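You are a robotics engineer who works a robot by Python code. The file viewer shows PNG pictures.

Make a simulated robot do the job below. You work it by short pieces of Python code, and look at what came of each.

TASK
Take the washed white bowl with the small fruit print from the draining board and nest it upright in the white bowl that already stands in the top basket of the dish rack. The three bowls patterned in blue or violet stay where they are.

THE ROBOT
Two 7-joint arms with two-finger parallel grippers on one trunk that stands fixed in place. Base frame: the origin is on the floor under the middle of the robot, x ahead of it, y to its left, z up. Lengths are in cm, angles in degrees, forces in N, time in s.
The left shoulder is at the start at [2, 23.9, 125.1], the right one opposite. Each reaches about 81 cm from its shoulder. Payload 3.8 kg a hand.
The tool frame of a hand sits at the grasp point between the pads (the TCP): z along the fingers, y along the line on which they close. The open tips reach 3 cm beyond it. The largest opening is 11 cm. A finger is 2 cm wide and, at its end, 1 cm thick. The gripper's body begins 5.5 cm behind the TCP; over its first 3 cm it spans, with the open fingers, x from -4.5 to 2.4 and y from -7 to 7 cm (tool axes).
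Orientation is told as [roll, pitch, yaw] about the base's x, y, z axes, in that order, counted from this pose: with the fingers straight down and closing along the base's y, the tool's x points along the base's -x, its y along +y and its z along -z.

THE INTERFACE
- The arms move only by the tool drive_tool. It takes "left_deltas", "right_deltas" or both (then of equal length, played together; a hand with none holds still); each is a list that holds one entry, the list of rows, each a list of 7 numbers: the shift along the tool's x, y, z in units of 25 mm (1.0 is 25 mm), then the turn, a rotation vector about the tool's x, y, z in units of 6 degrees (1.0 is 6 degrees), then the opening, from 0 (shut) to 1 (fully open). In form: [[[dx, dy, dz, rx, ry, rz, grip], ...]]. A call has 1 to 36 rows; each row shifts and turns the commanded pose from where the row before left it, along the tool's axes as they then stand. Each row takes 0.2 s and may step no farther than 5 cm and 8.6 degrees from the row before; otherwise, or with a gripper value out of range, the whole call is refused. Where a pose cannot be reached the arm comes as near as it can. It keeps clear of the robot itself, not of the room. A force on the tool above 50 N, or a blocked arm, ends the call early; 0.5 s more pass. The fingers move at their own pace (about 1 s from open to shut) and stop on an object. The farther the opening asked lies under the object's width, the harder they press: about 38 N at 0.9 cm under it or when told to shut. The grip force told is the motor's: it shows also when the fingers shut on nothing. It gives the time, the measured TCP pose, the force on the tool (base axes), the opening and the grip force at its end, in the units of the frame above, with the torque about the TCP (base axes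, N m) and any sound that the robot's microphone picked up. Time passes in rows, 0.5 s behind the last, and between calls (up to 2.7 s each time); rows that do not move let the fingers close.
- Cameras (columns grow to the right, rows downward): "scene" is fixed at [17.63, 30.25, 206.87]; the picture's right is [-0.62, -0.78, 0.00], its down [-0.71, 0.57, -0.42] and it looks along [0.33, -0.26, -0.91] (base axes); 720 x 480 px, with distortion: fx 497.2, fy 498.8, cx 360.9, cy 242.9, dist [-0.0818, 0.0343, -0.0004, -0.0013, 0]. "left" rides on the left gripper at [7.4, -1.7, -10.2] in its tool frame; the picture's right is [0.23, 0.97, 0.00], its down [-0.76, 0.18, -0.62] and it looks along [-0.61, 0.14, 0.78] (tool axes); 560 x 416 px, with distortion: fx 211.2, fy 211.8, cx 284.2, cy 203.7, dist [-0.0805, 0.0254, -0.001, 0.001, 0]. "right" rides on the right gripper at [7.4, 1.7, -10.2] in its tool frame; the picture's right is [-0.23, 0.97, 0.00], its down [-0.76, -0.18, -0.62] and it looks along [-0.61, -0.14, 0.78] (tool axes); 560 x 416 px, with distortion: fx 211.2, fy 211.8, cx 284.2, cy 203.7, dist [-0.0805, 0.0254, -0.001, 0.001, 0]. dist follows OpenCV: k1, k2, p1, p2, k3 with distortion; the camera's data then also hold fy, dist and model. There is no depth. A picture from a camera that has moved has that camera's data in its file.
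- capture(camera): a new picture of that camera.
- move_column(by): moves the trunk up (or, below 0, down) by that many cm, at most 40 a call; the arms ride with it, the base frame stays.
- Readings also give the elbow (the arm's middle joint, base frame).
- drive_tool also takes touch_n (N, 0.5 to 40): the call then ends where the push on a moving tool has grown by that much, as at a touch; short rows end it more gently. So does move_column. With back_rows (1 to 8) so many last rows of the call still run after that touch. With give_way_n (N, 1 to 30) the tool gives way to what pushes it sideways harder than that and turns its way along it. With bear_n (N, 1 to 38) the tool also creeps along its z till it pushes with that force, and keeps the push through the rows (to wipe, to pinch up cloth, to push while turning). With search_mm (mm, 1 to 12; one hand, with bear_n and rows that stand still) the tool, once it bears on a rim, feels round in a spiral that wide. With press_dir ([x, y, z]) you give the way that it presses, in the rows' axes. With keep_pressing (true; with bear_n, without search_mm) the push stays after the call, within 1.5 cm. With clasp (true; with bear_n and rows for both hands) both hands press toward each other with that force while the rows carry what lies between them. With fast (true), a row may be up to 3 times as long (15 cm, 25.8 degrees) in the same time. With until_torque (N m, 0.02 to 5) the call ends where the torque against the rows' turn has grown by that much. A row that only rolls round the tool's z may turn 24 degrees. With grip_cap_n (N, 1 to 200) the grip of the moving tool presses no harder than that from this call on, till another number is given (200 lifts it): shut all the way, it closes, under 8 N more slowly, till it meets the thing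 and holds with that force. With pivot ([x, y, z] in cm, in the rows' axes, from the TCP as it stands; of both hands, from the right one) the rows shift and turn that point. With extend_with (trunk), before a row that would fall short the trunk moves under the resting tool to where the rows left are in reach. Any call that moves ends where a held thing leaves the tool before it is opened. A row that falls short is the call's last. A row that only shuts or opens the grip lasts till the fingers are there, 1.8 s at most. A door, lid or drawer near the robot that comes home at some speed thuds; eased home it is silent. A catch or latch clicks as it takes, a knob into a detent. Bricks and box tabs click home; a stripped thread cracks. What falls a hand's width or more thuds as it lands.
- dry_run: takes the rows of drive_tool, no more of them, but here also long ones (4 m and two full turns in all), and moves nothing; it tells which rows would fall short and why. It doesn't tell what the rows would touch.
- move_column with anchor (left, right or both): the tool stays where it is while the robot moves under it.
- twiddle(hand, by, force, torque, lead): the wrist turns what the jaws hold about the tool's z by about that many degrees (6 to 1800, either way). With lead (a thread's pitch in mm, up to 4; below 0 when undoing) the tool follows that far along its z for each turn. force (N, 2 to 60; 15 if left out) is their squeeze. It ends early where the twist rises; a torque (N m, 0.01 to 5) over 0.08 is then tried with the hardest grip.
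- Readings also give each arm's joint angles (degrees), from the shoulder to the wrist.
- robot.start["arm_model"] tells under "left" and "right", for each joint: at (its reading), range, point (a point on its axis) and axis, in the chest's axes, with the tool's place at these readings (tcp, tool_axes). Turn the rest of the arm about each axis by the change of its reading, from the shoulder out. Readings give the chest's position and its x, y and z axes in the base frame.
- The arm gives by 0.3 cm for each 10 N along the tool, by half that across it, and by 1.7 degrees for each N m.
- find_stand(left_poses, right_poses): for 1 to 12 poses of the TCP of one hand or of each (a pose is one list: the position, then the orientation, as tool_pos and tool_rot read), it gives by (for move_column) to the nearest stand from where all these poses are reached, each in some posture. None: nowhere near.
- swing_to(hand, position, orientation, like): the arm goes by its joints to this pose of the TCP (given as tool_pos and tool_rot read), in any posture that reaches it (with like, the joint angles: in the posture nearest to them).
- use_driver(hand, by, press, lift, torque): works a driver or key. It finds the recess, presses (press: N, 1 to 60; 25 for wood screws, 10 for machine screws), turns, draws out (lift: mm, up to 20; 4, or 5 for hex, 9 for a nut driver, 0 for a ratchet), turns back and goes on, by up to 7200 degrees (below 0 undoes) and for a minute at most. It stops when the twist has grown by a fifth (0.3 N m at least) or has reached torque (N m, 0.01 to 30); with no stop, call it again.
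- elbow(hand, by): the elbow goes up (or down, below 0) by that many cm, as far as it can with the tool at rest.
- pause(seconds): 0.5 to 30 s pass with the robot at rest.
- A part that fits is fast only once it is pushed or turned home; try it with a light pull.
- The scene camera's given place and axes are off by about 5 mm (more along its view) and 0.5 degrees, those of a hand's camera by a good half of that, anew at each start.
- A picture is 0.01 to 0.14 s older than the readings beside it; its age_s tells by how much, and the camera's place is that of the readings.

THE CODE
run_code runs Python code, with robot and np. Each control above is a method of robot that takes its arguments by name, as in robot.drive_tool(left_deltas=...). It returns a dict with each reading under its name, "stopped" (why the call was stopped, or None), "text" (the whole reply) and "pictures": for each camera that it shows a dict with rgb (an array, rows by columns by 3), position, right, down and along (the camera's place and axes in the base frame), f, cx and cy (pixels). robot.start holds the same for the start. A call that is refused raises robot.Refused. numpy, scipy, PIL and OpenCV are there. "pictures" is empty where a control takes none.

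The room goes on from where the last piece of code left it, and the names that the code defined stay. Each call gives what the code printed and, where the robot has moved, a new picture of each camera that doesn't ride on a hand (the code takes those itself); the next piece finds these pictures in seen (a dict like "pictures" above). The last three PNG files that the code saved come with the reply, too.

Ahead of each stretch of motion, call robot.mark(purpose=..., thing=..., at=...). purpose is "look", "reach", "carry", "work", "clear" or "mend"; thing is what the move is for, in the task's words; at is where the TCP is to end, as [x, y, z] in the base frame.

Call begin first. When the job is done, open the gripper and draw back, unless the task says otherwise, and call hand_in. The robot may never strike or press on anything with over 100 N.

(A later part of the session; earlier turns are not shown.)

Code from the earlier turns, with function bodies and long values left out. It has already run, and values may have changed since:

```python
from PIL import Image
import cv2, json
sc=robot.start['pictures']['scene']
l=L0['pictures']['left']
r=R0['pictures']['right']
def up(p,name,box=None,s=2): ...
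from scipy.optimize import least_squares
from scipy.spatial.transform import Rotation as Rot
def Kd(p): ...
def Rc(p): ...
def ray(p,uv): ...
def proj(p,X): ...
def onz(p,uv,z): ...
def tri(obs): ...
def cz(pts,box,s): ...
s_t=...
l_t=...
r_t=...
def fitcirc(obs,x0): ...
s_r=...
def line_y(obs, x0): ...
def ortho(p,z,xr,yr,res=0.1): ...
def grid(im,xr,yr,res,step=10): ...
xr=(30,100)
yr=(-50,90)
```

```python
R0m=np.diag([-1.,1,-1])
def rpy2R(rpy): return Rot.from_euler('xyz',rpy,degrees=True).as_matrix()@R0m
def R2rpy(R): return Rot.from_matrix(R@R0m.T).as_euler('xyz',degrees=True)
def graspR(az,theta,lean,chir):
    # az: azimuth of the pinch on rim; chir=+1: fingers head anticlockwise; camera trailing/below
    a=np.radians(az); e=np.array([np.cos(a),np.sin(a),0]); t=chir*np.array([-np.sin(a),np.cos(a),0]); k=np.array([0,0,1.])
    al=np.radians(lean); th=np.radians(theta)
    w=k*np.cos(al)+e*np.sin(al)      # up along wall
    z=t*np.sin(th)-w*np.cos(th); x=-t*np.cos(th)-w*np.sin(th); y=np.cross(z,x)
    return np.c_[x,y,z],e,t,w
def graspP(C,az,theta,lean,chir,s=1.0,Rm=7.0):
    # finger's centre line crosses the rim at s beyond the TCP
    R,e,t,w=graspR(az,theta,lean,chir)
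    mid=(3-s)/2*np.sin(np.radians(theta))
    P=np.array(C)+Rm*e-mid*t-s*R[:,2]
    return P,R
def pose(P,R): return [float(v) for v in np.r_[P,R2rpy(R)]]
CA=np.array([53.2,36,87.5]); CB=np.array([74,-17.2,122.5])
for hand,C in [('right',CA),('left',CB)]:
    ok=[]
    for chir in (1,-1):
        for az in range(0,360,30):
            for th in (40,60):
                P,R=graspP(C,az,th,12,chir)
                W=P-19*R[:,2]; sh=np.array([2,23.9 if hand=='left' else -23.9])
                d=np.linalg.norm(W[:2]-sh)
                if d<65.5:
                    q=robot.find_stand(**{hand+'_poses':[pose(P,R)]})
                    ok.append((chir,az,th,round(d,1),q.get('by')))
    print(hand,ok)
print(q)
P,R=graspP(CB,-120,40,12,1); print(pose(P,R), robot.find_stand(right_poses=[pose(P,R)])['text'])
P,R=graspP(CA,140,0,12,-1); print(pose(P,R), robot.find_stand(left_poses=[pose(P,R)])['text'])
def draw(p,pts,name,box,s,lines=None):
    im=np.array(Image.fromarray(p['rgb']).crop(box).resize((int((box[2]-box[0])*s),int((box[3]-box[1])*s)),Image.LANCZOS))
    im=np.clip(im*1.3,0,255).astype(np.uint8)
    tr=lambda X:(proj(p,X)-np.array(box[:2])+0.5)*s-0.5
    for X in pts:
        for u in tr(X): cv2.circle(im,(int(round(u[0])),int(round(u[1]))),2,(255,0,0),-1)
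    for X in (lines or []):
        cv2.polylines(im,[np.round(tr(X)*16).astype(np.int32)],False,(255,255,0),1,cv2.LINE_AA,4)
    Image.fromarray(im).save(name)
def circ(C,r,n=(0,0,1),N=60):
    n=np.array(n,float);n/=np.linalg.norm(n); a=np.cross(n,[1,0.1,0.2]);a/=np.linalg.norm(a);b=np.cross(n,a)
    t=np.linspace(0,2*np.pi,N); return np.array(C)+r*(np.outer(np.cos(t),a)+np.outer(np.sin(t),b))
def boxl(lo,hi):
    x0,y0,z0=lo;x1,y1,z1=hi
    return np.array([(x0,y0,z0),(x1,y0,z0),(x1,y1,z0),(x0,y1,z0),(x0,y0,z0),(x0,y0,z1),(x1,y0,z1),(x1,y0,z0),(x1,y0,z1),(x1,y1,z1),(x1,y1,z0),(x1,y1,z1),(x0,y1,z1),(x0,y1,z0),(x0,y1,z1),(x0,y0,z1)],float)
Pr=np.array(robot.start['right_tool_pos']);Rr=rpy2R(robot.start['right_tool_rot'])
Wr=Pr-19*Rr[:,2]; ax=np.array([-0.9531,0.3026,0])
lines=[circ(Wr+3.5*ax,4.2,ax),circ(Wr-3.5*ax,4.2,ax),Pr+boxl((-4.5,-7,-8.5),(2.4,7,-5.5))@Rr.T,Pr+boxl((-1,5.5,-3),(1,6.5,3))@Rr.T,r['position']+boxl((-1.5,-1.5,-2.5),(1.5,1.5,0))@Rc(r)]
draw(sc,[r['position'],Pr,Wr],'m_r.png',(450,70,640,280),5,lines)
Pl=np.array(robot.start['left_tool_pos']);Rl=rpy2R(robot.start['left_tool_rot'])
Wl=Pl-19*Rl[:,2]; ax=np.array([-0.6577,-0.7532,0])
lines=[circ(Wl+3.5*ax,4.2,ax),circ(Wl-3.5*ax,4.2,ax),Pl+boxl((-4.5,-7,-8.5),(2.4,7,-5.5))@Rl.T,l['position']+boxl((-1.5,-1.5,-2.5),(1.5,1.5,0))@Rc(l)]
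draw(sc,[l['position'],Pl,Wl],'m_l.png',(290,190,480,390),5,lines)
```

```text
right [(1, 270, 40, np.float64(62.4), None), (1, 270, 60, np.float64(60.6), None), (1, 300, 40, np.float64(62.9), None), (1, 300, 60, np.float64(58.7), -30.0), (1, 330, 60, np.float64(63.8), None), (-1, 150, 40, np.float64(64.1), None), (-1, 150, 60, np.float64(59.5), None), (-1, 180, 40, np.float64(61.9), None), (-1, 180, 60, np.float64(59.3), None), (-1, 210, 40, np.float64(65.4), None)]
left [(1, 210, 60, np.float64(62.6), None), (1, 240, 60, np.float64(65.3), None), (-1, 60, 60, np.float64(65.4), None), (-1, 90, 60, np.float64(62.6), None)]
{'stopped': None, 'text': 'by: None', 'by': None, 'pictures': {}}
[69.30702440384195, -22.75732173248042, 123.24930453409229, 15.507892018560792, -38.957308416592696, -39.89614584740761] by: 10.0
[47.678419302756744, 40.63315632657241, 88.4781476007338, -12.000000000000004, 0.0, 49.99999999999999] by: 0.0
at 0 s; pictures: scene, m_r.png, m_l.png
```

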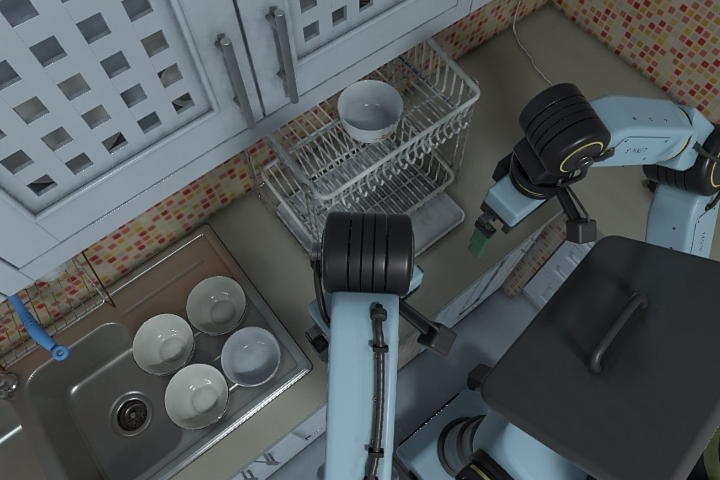

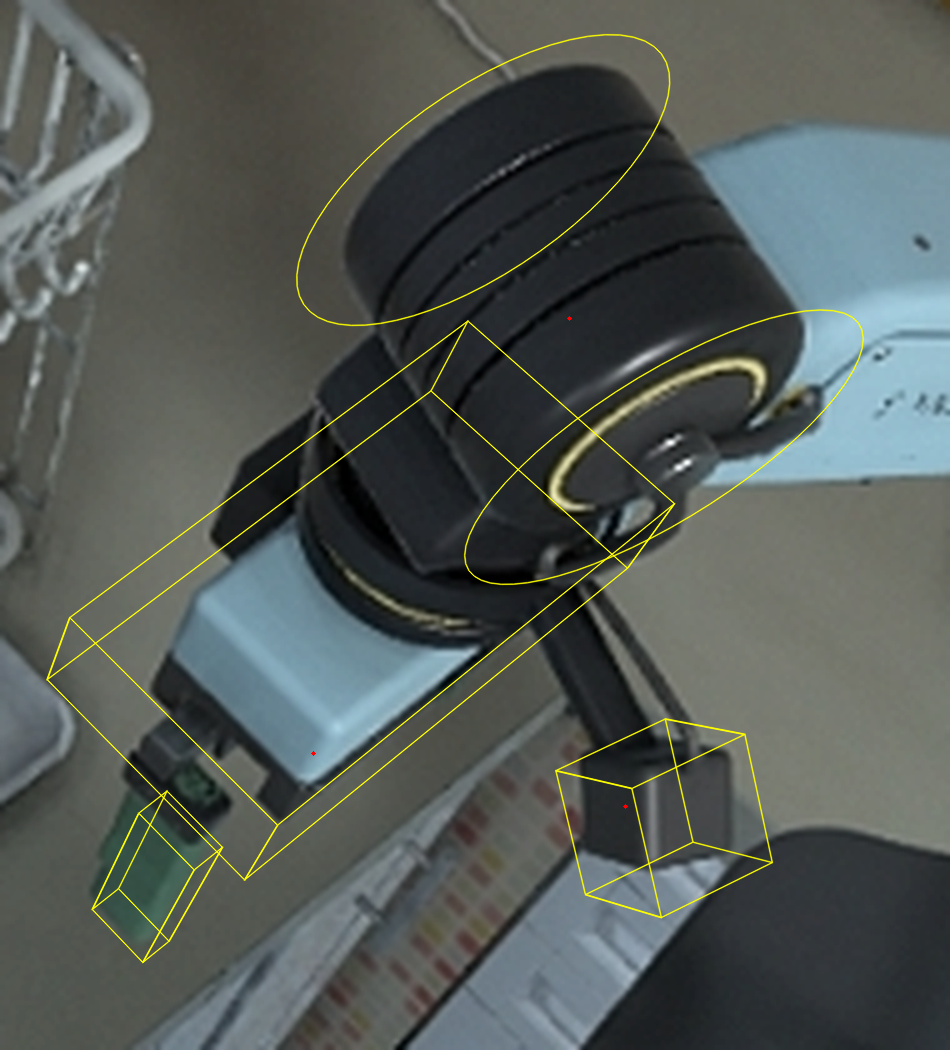

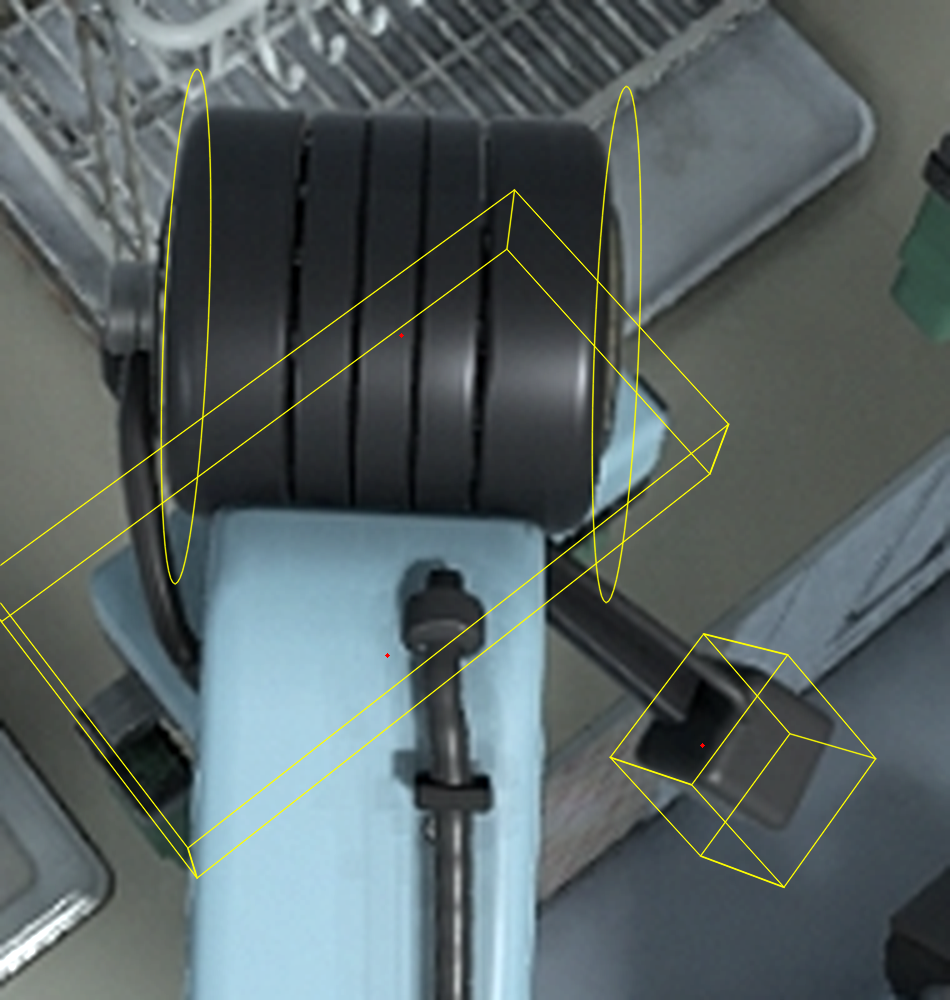

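```python
AM=robot.start['arm_model']
def rod(a,t):
    a=np.array(a,float);a/=np.linalg.norm(a); Kx=np.array([[0,-a[2],a[1]],[a[2],0,-a[0]],[-a[1],a[0],0]])
    return np.eye(3)+np.sin(t)*Kx+(1-np.cos(t))*Kx@Kx
def fk(hand,q,full=False):
    m=AM[hand]; R=np.eye(3);T=np.zeros(3); pts=[];axs=[]
    for i in range(7):
        p=np.array(m['point'][i]);a=np.array(m['axis'][i])
        pts.append(R@p+T);axs.append(R@a)
        Ri=rod(a,np.radians(q[i]-m['at'][i])); T=T+R@(p-Ri@p); R=R@Ri
    P=R@np.array(m['tcp'])+T; Rt=R@np.array(m['tool_axes']).T
    return (P,Rt,np.array(pts),np.array(axs)) if full else (P,Rt)
def ik(hand,P,R,q0,wq=0.0,it=80):
    rg=np.array(AM[hand]['range']); q=np.clip(np.array(q0,float),rg[:,0],rg[:,1])
    for k in range(it):
        p,Rt,pts,axs=fk(hand,q,True)
        e=np.r_[P-p,20*Rot.from_matrix(R@Rt.T).as_rotvec()]
        if np.linalg.norm(e)<0.01: break
        J=np.vstack([np.cross(axs,p-pts).T,20*axs.T])
        free=np.ones(7)
        for _ in range(3):
            Jf=J*free
            dq=np.degrees(Jf.T@np.linalg.solve(Jf@Jf.T+2*np.eye(6),e))
            bad=((q<=rg[:,0]+1e-6)&(dq<0))|((q>=rg[:,1]-1e-6)&(dq>0))
            if not bad.any(): break
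            free[bad]=0
        dq*=min(1,20/np.abs(dq).max())
        q=np.clip(q+dq,rg[:,0],rg[:,1])
    return q,np.linalg.norm(e)
FL=np.diag([-1.,-1,1])
chest0=np.array([-0.09,-0.07,125.12])
# wrist reach: upper arm <=23 deg inward
def wrist_margin(W):
    sh=np.array([2,-23.88,0]); d=W-sh; D=np.linalg.norm(d); a=32.4;b=29.9
    if D>a+b: return -99,D
    ang=np.degrees(np.arccos((a*a+D*D-b*b)/(2*a*D))); inw=np.degrees(np.arcsin(d[1]/D))
    return 23-(inw-ang),D
for th in (50,55,60,65):
    row=[]
    for az in (270,280,290,300,310,320):
        P,R=graspP(CA,az,th,12,1); W=P-19*R[:,2]-chest0
        best=max(((wrist_margin(W+[0,0,-dz]),dz) for dz in np.arange(-34,1,2.)),key=lambda t:t[0][0])
        row.append((az,round(best[0][0],1),round(best[0][1],1),best[1]))
    print(th,[tuple(float(v) for v in t) for t in row])
for th in (55,60,65):
  for az in (280,290,300,310):
    P,R=graspP(CA,az,th,12,1)
    print(th,az,robot.find_stand(right_poses=[pose(P,R)])['by'],robot.find_stand(right_poses=[pose(P,R@FL)])['by'])
```

```text
50 [(270.0, -22.5, 61.4, -26.0), (280.0, -15.4, 60.4, -26.0), (290.0, -11.4, 60.1, -26.0), (300.0, -10.1, 60.6, -26.0), (310.0, -13.3, 61.8, -26.0), (320.0, -99.0, 64.3, -34.0)]
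55 [(270.0, -21.7, 61.0, -26.0), (280.0, -14.2, 59.8, -26.0), (290.0, -9.6, 59.3, -26.0), (300.0, -7.3, 59.6, -26.0), (310.0, -8.0, 60.7, -26.0), (320.0, -99.0, 63.0, -34.0)]
60 [(270.0, -21.4, 60.7, -28.0), (280.0, -13.6, 59.3, -28.0), (290.0, -8.4, 58.6, -28.0), (300.0, -5.4, 58.8, -28.0), (310.0, -5.0, 59.8, -28.0), (320.0, -9.0, 61.5, -28.0)]
65 [(270.0, -21.6, 60.5, -30.0), (280.0, -13.4, 58.9, -30.0), (290.0, -7.7, 58.0, -30.0), (300.0, -4.2, 58.1, -30.0), (310.0, -3.0, 58.9, -30.0), (320.0, -5.1, 60.6, -30.0)]
55 280 None None
55 290 None None
55 300 None None
55 310 None None
60 280 None None
60 290 None None
60 300 -30.0 -30.0
60 310 None None
65 280 None None
65 290 None None
65 300 -30.0 -30.0
65 310 -30.0 -30.0
at 0 s; pictures: scene
```

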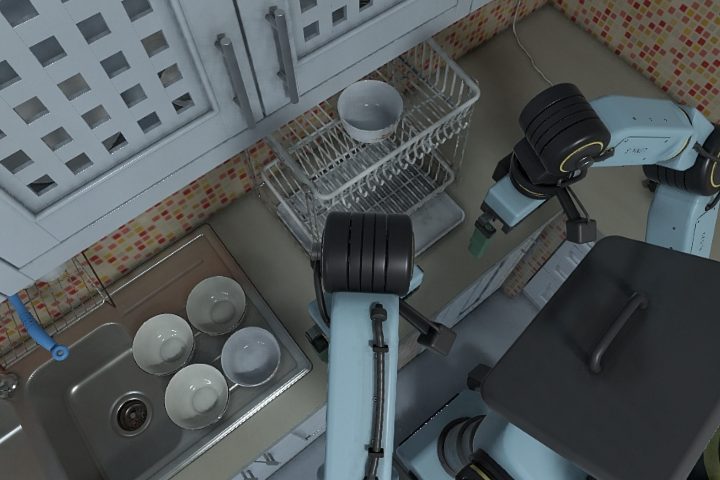

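```python
from scipy.optimize import minimize
rng=np.random.default_rng(0)
def sols(hand,P,R,n=30):
    rg=np.array(AM[hand]['range']); out=[]
    for k in range(n):
        q,e=ik(hand,P,R,rng.uniform(rg[:,0],rg[:,1]))
        out.append((e,q))
    return out
def marg(hand,q):
    rg=np.array(AM[hand]['range']); return np.minimum(q-rg[:,0],rg[:,1]-q).min()
for th,az in [(55,300),(55,305),(60,300),(60,305),(65,305)]:
    P,R=graspP(CA,az,th,12,1)
    S=sols('right',P-chest0+[0,0,28],R@FL,20)
    g=[(marg('right',q),q) for e,q in S if e<0.05]
    print(th,az,round(min(e for e,q in S),2),len(g), max(g,key=lambda t:t[0]) if g else None)
for dz in (0,5,10,15):
  for az in (-120,-110,-100,-90):
    P,R=graspP(CB,az,40,12,1)
    S=sols('right',P-chest0-[0,0,dz],R,12)
    g=[(marg('right',q),q) for e,q in S if e<0.05]
    print(dz,az,round(min(e for e,q in S),2),len(g), max(g,key=lambda t:t[0]) if g else None)
```

```text
code7:28: RuntimeWarning: divide by zero encountered in scalar divide
  dq*=min(1,20/np.abs(dq).max())
55 300 0.59 0 None
55 305 0.52 0 None
60 300 0.07 0 None
60 305 0.0 8 (np.float64(0.23764898502687615), array([  93.25,  -22.76,  -95.55,   47.35, -125.51,   37.37,   64.25]))
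65 305 0.0 9 (np.float64(1.9610844308283468), array([  88.14,  -21.04,  -90.08,   51.58,   38.21,  -39.11, -109.44]))
0 -120 0.0 8 (np.float64(40.660215626054324), array([ 102.87,   23.59,  -90.57,   59.09, -115.08,   74.34, -107.77]))
0 -110 0.0 5 (np.float64(40.91071084739001), array([  95.73,   24.77,  -75.22,   57.09, -120.3 ,   74.09, -123.69]))
0 -100 0.0 6 (np.float64(33.51827636856791), array([  95.99,   25.02,  -75.  ,   51.82, -112.53,   68.67, -138.48]))
0 -90 0.0 5 (np.float64(40.19188356405054), array([ 91.04,  20.53, -57.01,  42.19,  62.6 , -71.02,  21.15]))
5 -120 0.0 6 (np.float64(41.43264087546524), array([  95.67,   25.28,  -86.2 ,   62.92, -122.2 ,   73.57, -105.02]))
5 -110 0.0 8 (np.float64(50.403536429029444), array([ 98.24,  27.4 , -91.5 ,  61.01,  67.21, -64.3 ,  63.35]))
5 -100 0.0 8 (np.float64(36.813569590605255), array([ 106.34,   26.41, -110.19,   56.11,   89.69,  -50.39,   48.53]))
5 -90 0.0 6 (np.float64(42.169266826662366), array([ 80.43,  19.17, -42.03,  47.46,  49.  , -72.53,  19.8 ]))
10 -120 0.0 2 (np.float64(43.75052362545726), array([ 89.64,  26.04, -84.55,  64.71,  52.68, -71.25,  77.42]))
10 -110 0.0 3 (np.float64(34.09617517737169), array([ 67.68,  15.73, -33.51,  62.87,  23.29, -80.9 ,  44.32]))
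10 -100 0.0 8 (np.float64(37.986588182220075), array([ 68.07,  15.07, -28.25,  58.1 ,  27.85, -77.01,  29.66]))
10 -90 0.0 6 (np.float64(47.802796481476776), array([ 87.75,  26.84, -78.71,  49.8 ,  75.07, -55.54,  28.42]))
15 -120 0.0 6 (np.float64(45.41559775303047), array([ 82.03,  25.72, -79.8 ,  64.67,  45.7 , -69.58,  78.03]))
15 -110 0.0 6 (np.float64(34.6982619969385), array([  98.28,   26.33, -112.3 ,   62.81,   71.17,  -48.25,   74.27]))
15 -100 0.0 9 (np.float64(46.44770492329292), array([ 70.48,  23.45, -51.56,  58.07,  43.18, -65.38,  40.14]))
15 -90 0.0 9 (np.float64(47.71979170286162), array([ 87.15,  27.2 , -89.33,  49.72,  80.68, -47.  ,  30.11]))
at 0 s; pictures: none, as the robot has not moved
```

```python
def onx(p,uv,x):
    v=ray(p,uv); t=(x-p['position'][0])/v[:,0]
    return p['position']+v*t[:,None]
print('handles',onx(sc,cz([(590,203),(503,250),(557,25),(452,85)],(0,0),2),60.5))
print('door gaps',onx(sc,cz([(527,230),(943,28)],(0,0),2),64))
def boxp(lo,hi,d=0.6):
    g=[np.linspace(a,b,max(2,int(np.ceil((b-a)/d))+1)) for a,b in zip(lo,hi)]
    G=np.stack(np.meshgrid(*g,indexing='ij'),-1).reshape(-1,3)
    m=np.any(np.isclose(G,lo)|np.isclose(G,hi),axis=1); return G[m]
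def handpts(side,g=0.4):
    s=1 if side=='right' else -1
    parts={}
    parts['fing']=np.vstack([boxp((-1,g/2,0),(1,g/2+1,3)),boxp((-1,-g/2-1,0),(1,-g/2,3)),boxp((-1.2,g/2,-5.5),(1.2,g/2+1.6,0)),boxp((-1.2,-g/2-1.6,-5.5),(1.2,-g/2,0))])
    hw=max(5.5,g/2+1.6)
    parts['body']=boxp((-2.4,-hw,-10),(2.4,hw,-5.5))
    parts['conn']=boxp((-4.5,-1.8,-12.5),(-2.4,1.8,-7))
    parts['flange']=np.vstack([circ((0,0,z),3.2,N=30) for z in np.arange(-16,-9.9,1)])
    u=rng.normal(size=(400,3));u/=np.linalg.norm(u,axis=1,keepdims=True)
    parts['wrist']=u*5+[0,0,-19]
    Rcam=np.array([[-0.23*s,0.97,0],[-0.76,-0.18*s,-0.62],[-0.61,-0.14*s,0.78]])
    c=np.array([7.4,1.7*s,-10.2])
    parts['cam']=np.vstack([c+boxp((-1.25,-1.25,-2.4),(1.25,1.25,0.2))@Rcam]+[np.array([3,0.7*s,-13])*(1-t)+(c-1.2*Rcam[2])*t+boxp((-.5,-.5,-.5),(.5,.5,.5),1) for t in np.linspace(0,1,6)])
    return parts
HR=handpts('right')
ENV=dict(rail=(60.7,121.8,0.65),cab=(64,143.7))
def clr(X):
    rx,rz,rr=ENV['rail']; cx,cz_=ENV['cab']
    dr=np.hypot(X[:,0]-rx,np.maximum(X[:,2]-rz,0))-rr
    dc=np.hypot(np.maximum(cx-X[:,0],0),np.maximum(cz_-X[:,2],0))
    return dr.min(),dc.min()
def report(P,R,H=HR):
    o={k:clr(P+v@R.T) for k,v in H.items()}
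    a=min(o,key=lambda k:o[k][0]); b=min(o,key=lambda k:o[k][1])
    return (a,round(float(o[a][0]),1)),(b,round(float(o[b][1]),1))
for flip in (0,1):
  for th in ((30,35,40,45) if not flip else (45,55)):
    for az in (-135,-120,-105,-90):
        P,R=graspP(CB,az,th,12,1); R=R@FL if flip else R
        print(flip,th,az,report(P,R)[0],report(P+[-0.5,0,5.5],R)[1])
```

```text
handles [[ 60.5    8.08 151.76]
 [ 60.5   15.29 152.26]
 [ 60.5    8.19 167.06]
 [ 60.5   15.29 166.84]]
door gaps [[ 64.    11.82 148.35]
 [ 64.   -32.57 143.18]]
0 30 -135 ('body', 3.2) ('wrist', 0.4)
0 30 -120 ('body', 3.6) ('wrist', 0.0)
0 30 -105 ('cam', 4.8) ('flange', 0.0)
0 30 -90 ('cam', 4.7) ('flange', 0.0)
0 35 -135 ('body', 2.8) ('wrist', 1.4)
0 35 -120 ('body', 3.0) ('wrist', 1.2)
0 35 -105 ('cam', 3.9) ('wrist', 0.0)
0 35 -90 ('cam', 3.6) ('wrist', 0.0)
0 40 -135 ('body', 2.3) ('wrist', 2.3)
0 40 -120 ('body', 2.4) ('wrist', 2.4)
0 40 -105 ('cam', 3.0) ('wrist', 1.2)
0 40 -90 ('cam', 2.6) ('wrist', 0.0)
0 45 -135 ('cam', 1.7) ('conn', 3.1)
0 45 -120 ('body', 1.9) ('conn', 2.9)
0 45 -105 ('cam', 2.2) ('wrist', 2.7)
0 45 -90 ('cam', 1.5) ('wrist', 0.7)
1 45 -135 ('body', 1.9) ('cam', 0.4)
1 45 -120 ('body', 1.9) ('cam', 0.4)
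1 45 -105 ('conn', 2.6) ('cam', 0.4)
1 45 -90 ('conn', 3.9) ('cam', 0.4)
1 55 -135 ('conn', 0.6) ('cam', 2.2)
1 55 -120 ('conn', 0.6) ('cam', 1.1)
1 55 -105 ('conn', 1.1) ('cam', 0.9)
1 55 -90 ('conn', 2.2) ('cam', 0.9)
at 0 s; pictures: none, as the robot has not moved
```

```python
from scipy.spatial import cKDTree
from scipy.spatial.transform import Slerp, RotationSpline
from scipy.interpolate import CubicSpline, PchipInterpolator
HL=handpts('left',3.5); HRo=handpts('right',3.5)
def allp(H,P,R): return np.vstack([P+v@R.T for v in H.values()])
CH=np.array([43,5,124.])
for hR in (0,15,30):
    row=[]
    for azL in (90,105,120,135,150):
        PR,RR=graspP(CH,hR-90,42,12,1); PL,RL=graspP(CH,azL,0,12,-1,s=0.7)
        d=cKDTree(allp(HRo,PR,RR)).query(allp(HL,PL,RL))[0].min()
        row.append((azL,round(float(d),1)))
    print(hR,row)
def rows_from(P0,R0,poses):
    rows=[];P,R=np.array(P0,float),R0
    for Pn,Rn,g in poses:
        rows.append([float(v) for v in np.r_[R.T@(Pn-P)/2.5,np.degrees(Rot.from_matrix(R.T@Rn).as_rotvec())/6,g]]); P,R=Pn,Rn
    return rows
PLg,RLg=graspP(CA,135,0,12,-1,s=0.7)
PLh,RLh=graspP(CH,125,0,12,-1,s=0.7)
PRh,RRh=graspP(CH,-70,42,12,1)
PRp,RRp=graspP(CB,-120,42,12,1)
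Lw=[(PLg-12*RLg[:,2],RLg,0.35),(PLg,RLg,0.35),(PLg+[0,0,12],RLg,0.35),(PLh,RLh,0.35),(PLh-8*RLh[:,2],RLh,0.35)]
print(robot.dry_run(left_deltas=[rows_from(Pl,Rl,Lw)]))
Rw=[(PRh-10*RRh[:,2],RRh,0.35),(PRh,RRh,0.35),(PRp+[-18,5,10],RRp,0.35),(PRp+[-2,0,7],RRp,0.35),(PRp,RRp,0.35)]
print(robot.dry_run(right_deltas=[rows_from(Pr,Rr,Rw)]))
print(PLg,PLh,PRh,PRp)
```

```text
0 [(90, 5.9), (105, 5.1), (120, 4.2), (135, 2.9), (150, 1.3)]
15 [(90, 6.6), (105, 5.9), (120, 5.1), (135, 4.2), (150, 2.9)]
30 [(90, 7.1), (105, 6.6), (120, 5.9), (135, 5.1), (150, 4.2)]
{'stopped': None, 'text': 'every row is in reach', 'every row is in reach': '', 'pictures': {}}
{'stopped': None, 'text': 'every row is in reach', 'every row is in reach': '', 'pictures': {}}
[48.15 41.05 88.18] [ 38.9   10.85 124.68] [ 44.19  -2.18 124.73] [ 69.26 -22.73 123.23]
at 0 s; pictures: scene
```

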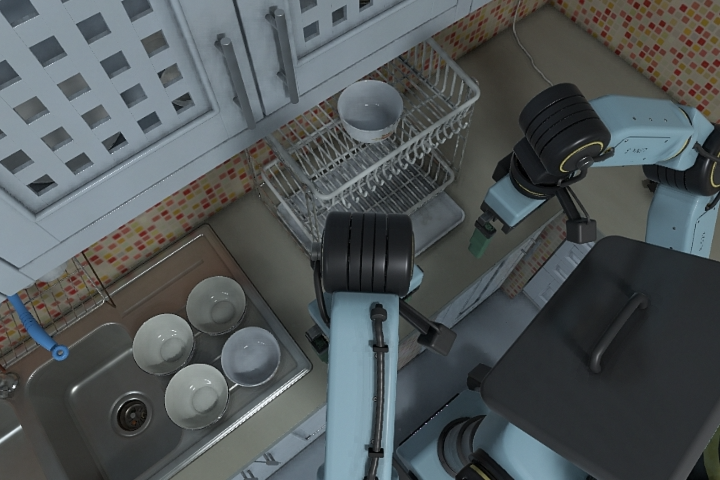

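```python
def ease(N): 
    t=np.arange(1,N+1)/N; return 0.5-0.5*np.cos(np.pi*t)
def path(way,N,wrot=0.25):
    # way: list of (P,R,g); smooth curve through them, eased in and out
    Ps=np.array([w[0] for w in way],float); Rs=Rot.from_matrix(np.array([w[1] for w in way])); gs=np.array([w[2] for w in way],float)
    d=np.hypot(np.linalg.norm(np.diff(Ps,axis=0),axis=1),wrot*np.degrees((Rs[:-1].inv()*Rs[1:]).magnitude()))+1e-6
    u=np.r_[0,np.cumsum(d)]/d.sum(); s=np.clip(ease(N),0,1); u[-1]=1
    Pp=PchipInterpolator(u,Ps)(s); g=np.interp(s,u,gs)
    rv=(Rs[0].inv()*Rs).as_rotvec(); Rr_=(Rs[0]*Rot.from_rotvec(PchipInterpolator(u,rv)(s))).as_matrix()
    return [(Pp[i],Rr_[i],float(g[i])) for i in range(N)]
state={'left':(Pl,Rl),'right':(Pr,Rr)}
def upd(res):
    global last
    last=res
    for h in ('left','right'):
        if h+'_tool_pos' in res: state[h]=(np.array(res[h+'_tool_pos']),rpy2R(res[h+'_tool_rot']))
    print(res['text'])
def mk(hand,way,N,g0):
    P0,R0=state[hand]; ps=path([(P0,R0,g0)]+way,N); rows=rows_from(P0,R0,ps); A=np.array(rows)
    print(hand,'max step cm/deg',round(np.linalg.norm(A[:,:3],axis=1).max()*2.5,2),round(np.linalg.norm(A[:,3:6],axis=1).max()*6,2))
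    return rows,ps
PLg,RLg=graspP(CA,140,0,12,-1,s=0.7)
PLpre=PLg-10*RLg[:,2]; PRw=PRh-14*RRh[:,2]
rl,_=mk('left',[(PLpre,RLg,0.36)],24,1.0); rr,_=mk('right',[(PRw,RRh,0.36)],24,1.0)
d=robot.dry_run(left_deltas=[rl],right_deltas=[rr]); print(d['text'])
if 'every row' in d['text']:
    robot.mark(purpose='reach',thing='white bowl with the small fruit print',at=[float(v) for v in PLpre])
    upd(robot.drive_tool(left_deltas=[rl],right_deltas=[rr]))
    print(pose(PLpre,RLg),pose(PRw,RRh))
    l1=robot.capture(camera='left')['pictures']['left']; r1=robot.capture(camera='right')['pictures']['right']
    up(l1,'l1.png');up(r1,'r1.png')
```

```text
left max step cm/deg 3.87 3.35
right max step cm/deg 0.99 3.0
every row is in reach
t: 5.5
left_tool_pos: [46.19, 42.08, 97.83]
left_tool_rot: [-11.9, 0.1, 50.0]
left_ft_force: [-0.8, -0.5, 0.5]
left_ft_torque: [0.0, 0.0, 0.0]
left_grip_width: 3.99
left_grip_force: 0.2
left_joint angles: [102.9, 67.9, -122.9, 93.1, 98.1, -57.6, 71.2]
left_elbow: [16.11, 52.73, 126.89]
right_tool_pos: [36.2, -7.44, 134.94]
right_tool_rot: [16.2, -40.8, 9.0]
right_ft_force: [-1.0, 0.0, -0.2]
right_ft_torque: [-0.04, 0.0, 0.03]
right_grip_width: 4.0
right_grip_force: 0.1
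right_joint angles: [136.3, 42.8, -91.5, 124.5, -79.6, 68.2, -106.5]
right_elbow: [19.94, -43.69, 143.63]
left joints allow a turn about the tool's z of: [240.0, -100.0]
right joints allow a turn about the tool's z of: [290.0, -60.0]
trunk travel left (down, up): [-34.8, 22.2]
chest position: [-0.03, 0.04, 125.37]
chest axes: [[1.0, 0.0, -0.0001], [0.0, 1.0, -0.0001], [0.0001, 0.0001, 1.0]]
[46.13350422727571, 41.92949399660876, 97.96617932785172, -12.000000000000004, 0.0, 49.99999999999999] [36.12638278837737, -7.417404099585372, 134.90357992057685, 15.961751157514358, -40.882392109099996, 9.396699980436368]
at 5 s; pictures: scene, l1.png, r1.png
```

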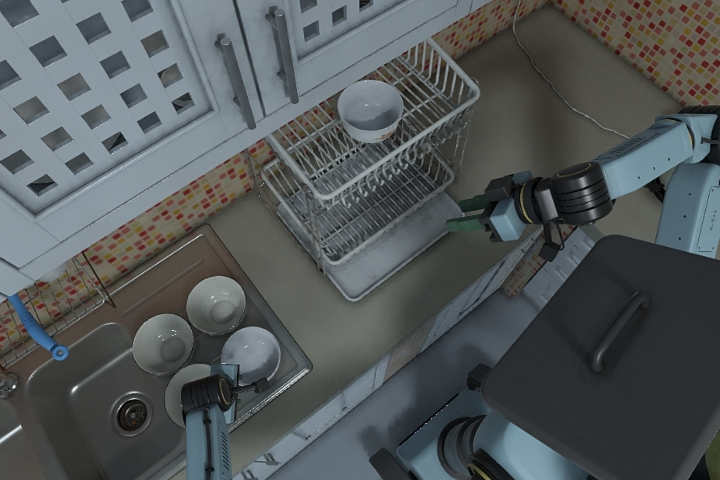

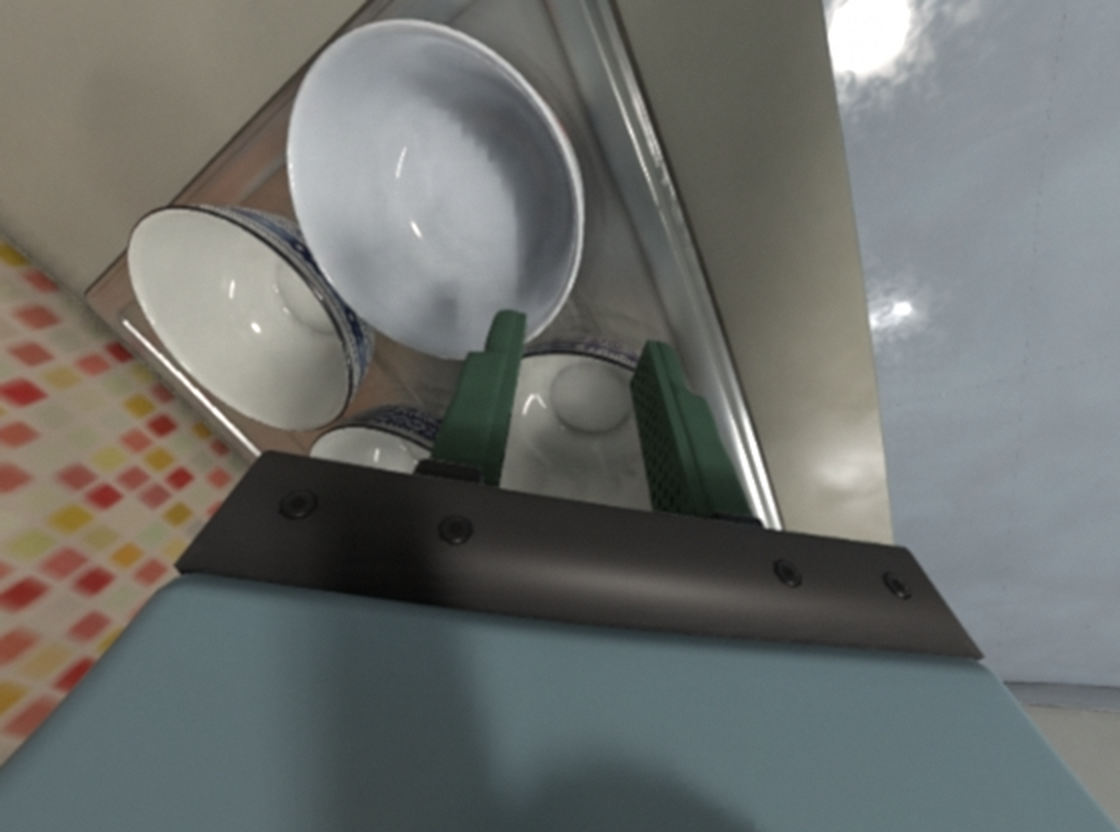

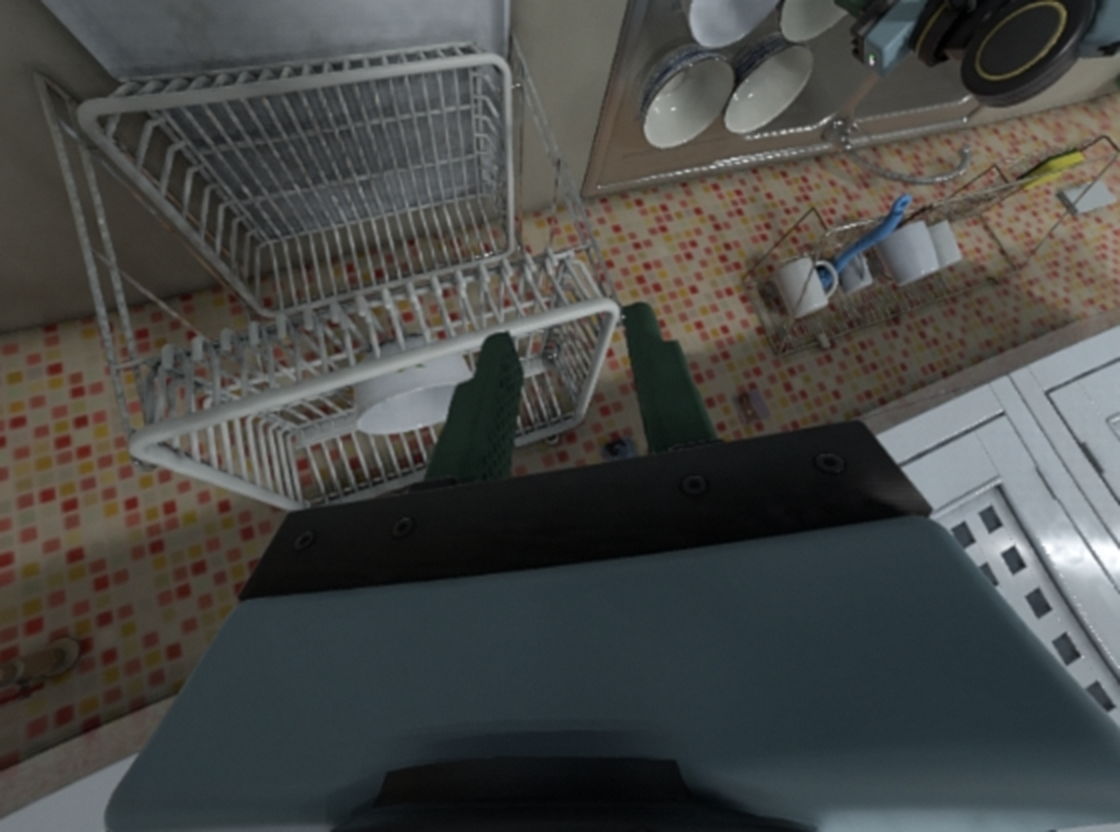

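```python
sc1=seen['scene']
from scipy.ndimage import map_coordinates, gaussian_filter
def edge_pts(p,C,Rr_,angs,n=(0,0,1),w=4,mode='drop',sig=0.6):
    g=gaussian_filter(p['rgb'].astype(float).mean(2),sig)
    n=np.array(n,float);n/=np.linalg.norm(n); a=np.array([1.,0,0])-n[0]*n; a/=np.linalg.norm(a); b=np.cross(n,a)
    out=[]
    for an in np.radians(angs):
        X=lambda t:np.array(C)+Rr_*(np.cos(t)*a+np.sin(t)*b)
        u=proj(p,X(an))[0]; tg=proj(p,X(an+0.01))[0]-u; tg/=np.linalg.norm(tg); nn=np.array([tg[1],-tg[0]])
        if nn@(u-proj(p,C)[0])<0: nn=-nn
        s=np.arange(-w,w+0.01,0.1); prof=np.mean([map_coordinates(g,[u[1]+s*nn[1]+k*tg[1],u[0]+s*nn[0]+k*tg[0]],order=3,prefilter=False) for k in (-1,0,1)],0)
        d=np.gradient(prof); i=np.argmin(d) if mode=='drop' else (np.argmax(np.abs(d)) if mode=='abs' else np.argmax(prof))
        out.append(u+s[i]*nn)
    return np.array(out)
l1_t=cz([(287,160),(300,85),(340,35),(405,18),(470,35),(535,90),(572,150),(585,210),(575,280),(545,328),(450,359),(395,343),(340,295),(303,230)],(0,0),2)
for z in (86,87,88,89):
    P=onz(l1,l1_t,z); s=least_squares(lambda x:np.hypot(P[:,0]-x[0],P[:,1]-x[1])-x[2],[50,35,6]); 
    P2=onz(sc,s_t,z); s2=least_squares(lambda x:np.hypot(P2[:,0]-x[0],P2[:,1]-x[1])-x[2],[50,35,6]); 
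    print(z,s.x,round(np.std(s.fun),3),s2.x,round(np.std(s2.fun),3))
print(fitcirc([(l1,l1_t),(sc,s_t),(l,l_t),(r,r_t)],[53,36,87,7]))
x,_=fitcirc([(l1,l1_t),(sc,s_t),(l,l_t),(r,r_t)],[53,36,87,7])
draw(l1,[],'a.png',(130,0,340,200),5,[circ(x[:3],x[3])])
draw(r1,[],'b.png',(50,130,330,270),4,[circ((74,-17.2,120.3),7.2),np.array([(60.7,y,121.8) for y in np.linspace(-37,6,20)])])
draw(r1,[],'c.png',(0,130,560,400),2,[np.array([(64,y,143.7) for y in np.linspace(-40,90,40)])])
```

```text
86 [54.52 35.67  8.66] 0.059 [54.31 35.53  7.39] 0.063
87 [53.92 35.72  8.27] 0.057 [54.01 35.49  7.33] 0.062
88 [53.33 35.77  7.88] 0.054 [53.7  35.44  7.27] 0.062
89 [52.73 35.81  7.49] 0.051 [53.4  35.4   7.21] 0.061
(array([52.83, 35.74, 89.01,  7.31]), np.float64(0.3994012940813923))
at 5 s; pictures: a.png, b.png, c.png
```

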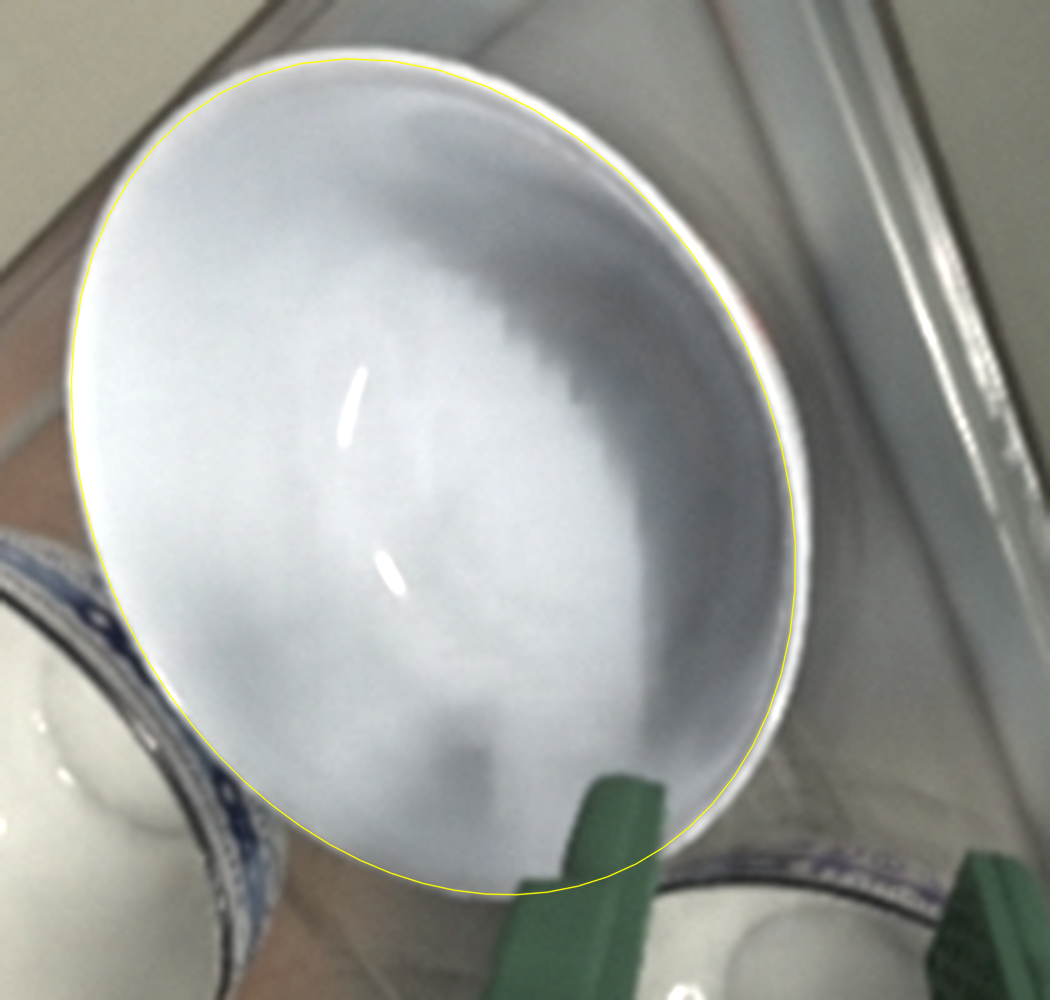

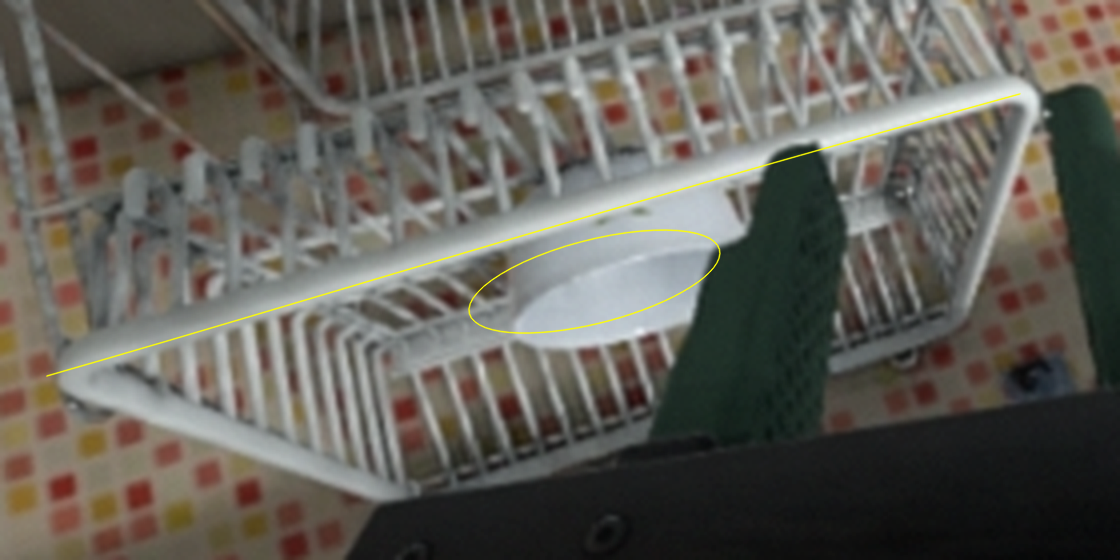

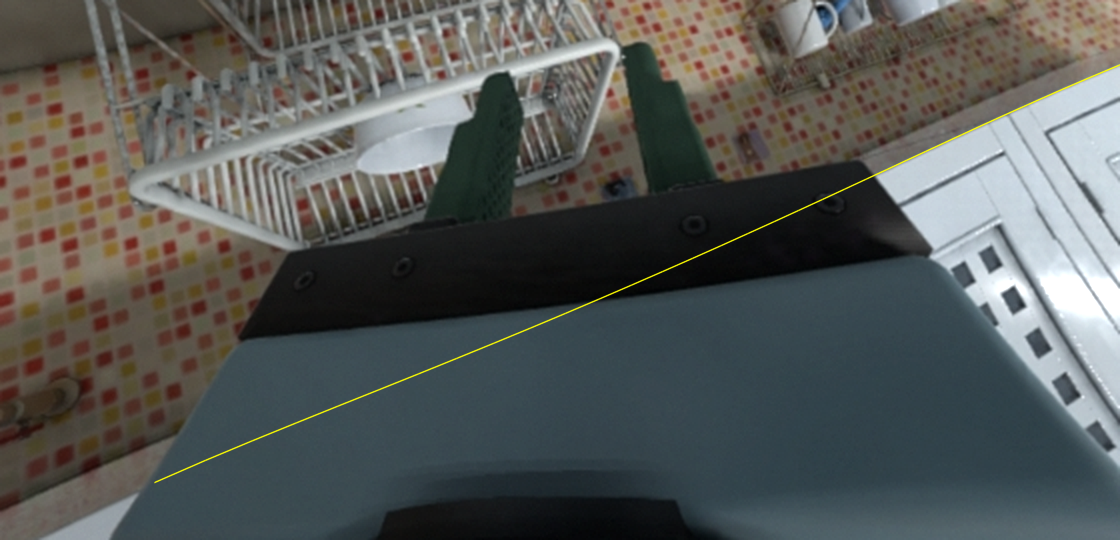

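```python
def tipl(P,R,g):
    return [P+np.array([(1,s*g/2,-3),(1,s*g/2,3),(-1,s*g/2,3),(-1,s*g/2,-3),(-1,s*g/2,3),(1,s*g/2,3),(1,s*(g/2+1),3),(1,s*(g/2+1),0)])@R.T for s in (1,-1)]
draw(l1,[],'a.png',(200,140,400,280),5,tipl(*state['left'],3.99))
draw(r1,[],'b.png',(190,130,390,270),5,tipl(*state['right'],4.0))
up(r1,'c.png',(160,150,260,230),10)
```

```text
at 5 s; pictures: a.png, b.png, c.png
```

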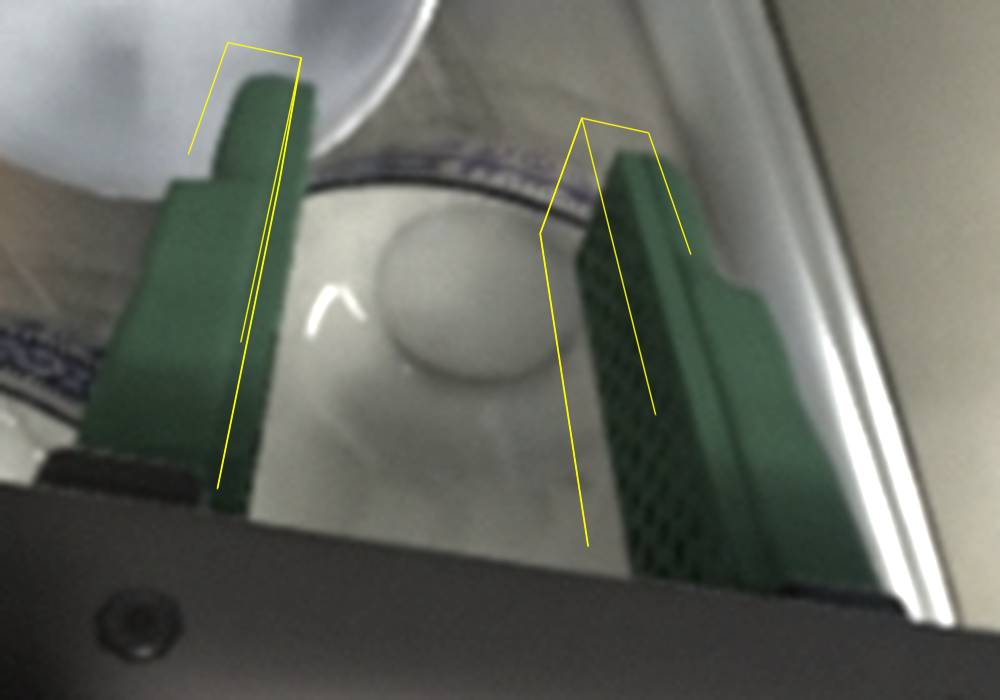

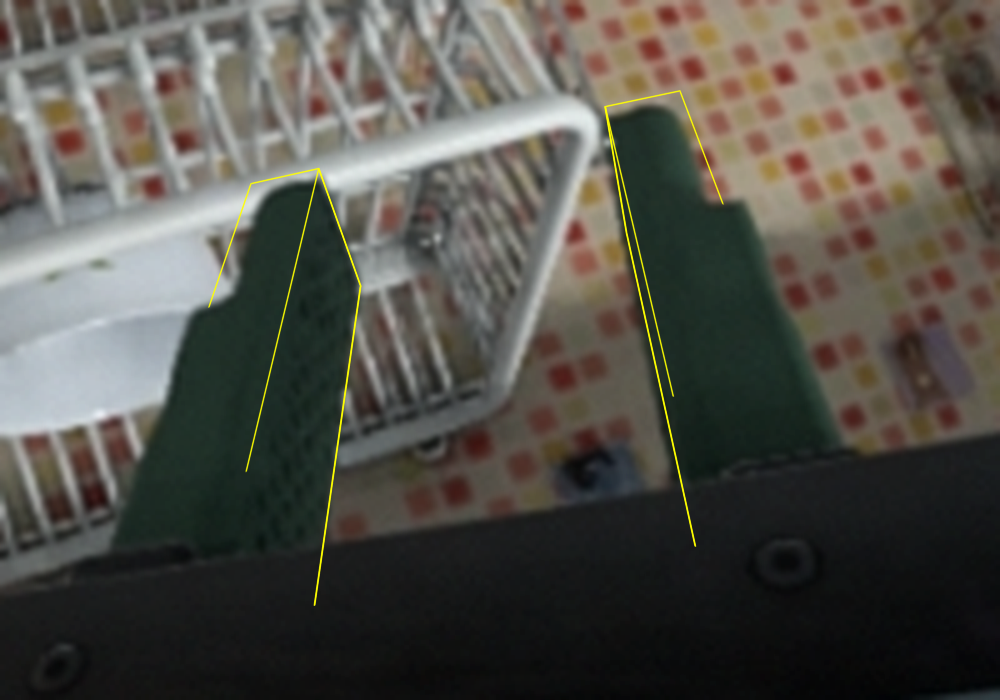

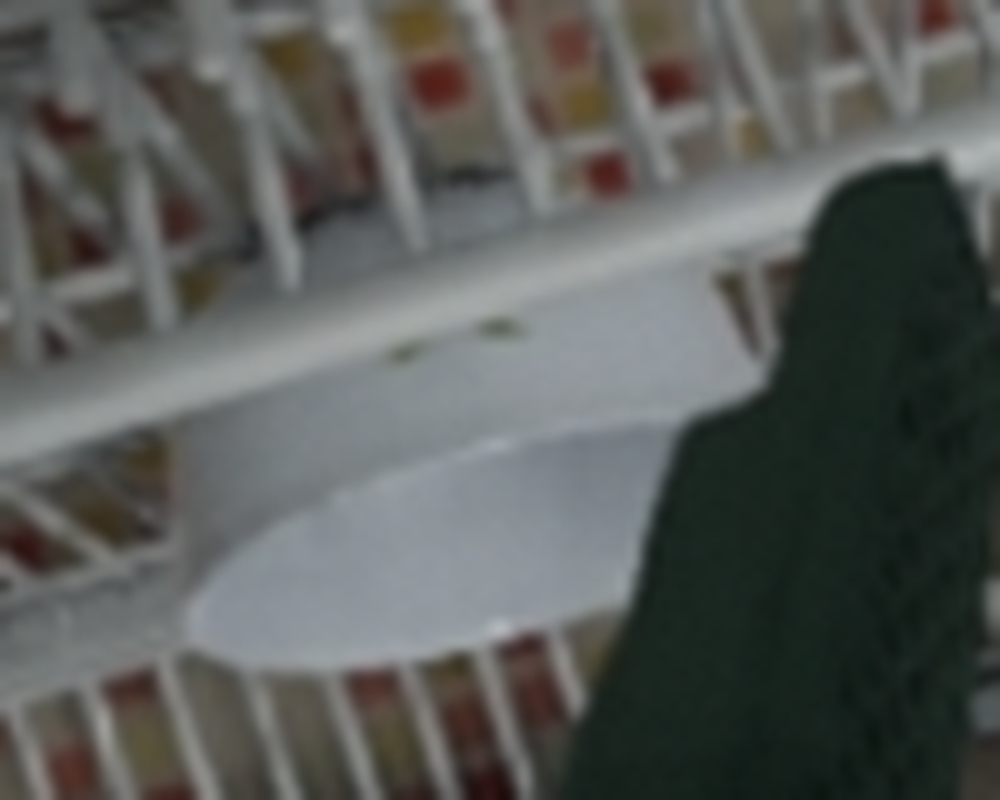

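```python
up(sc1,'a.png',(240,30,500,310),4)
up(r1,'b.png',(0,0,330,270),3.5)
up(r,'c.png',(200,110,400,260),5)
```

```text
at 5 s; pictures: a.png, b.png, c.png
```

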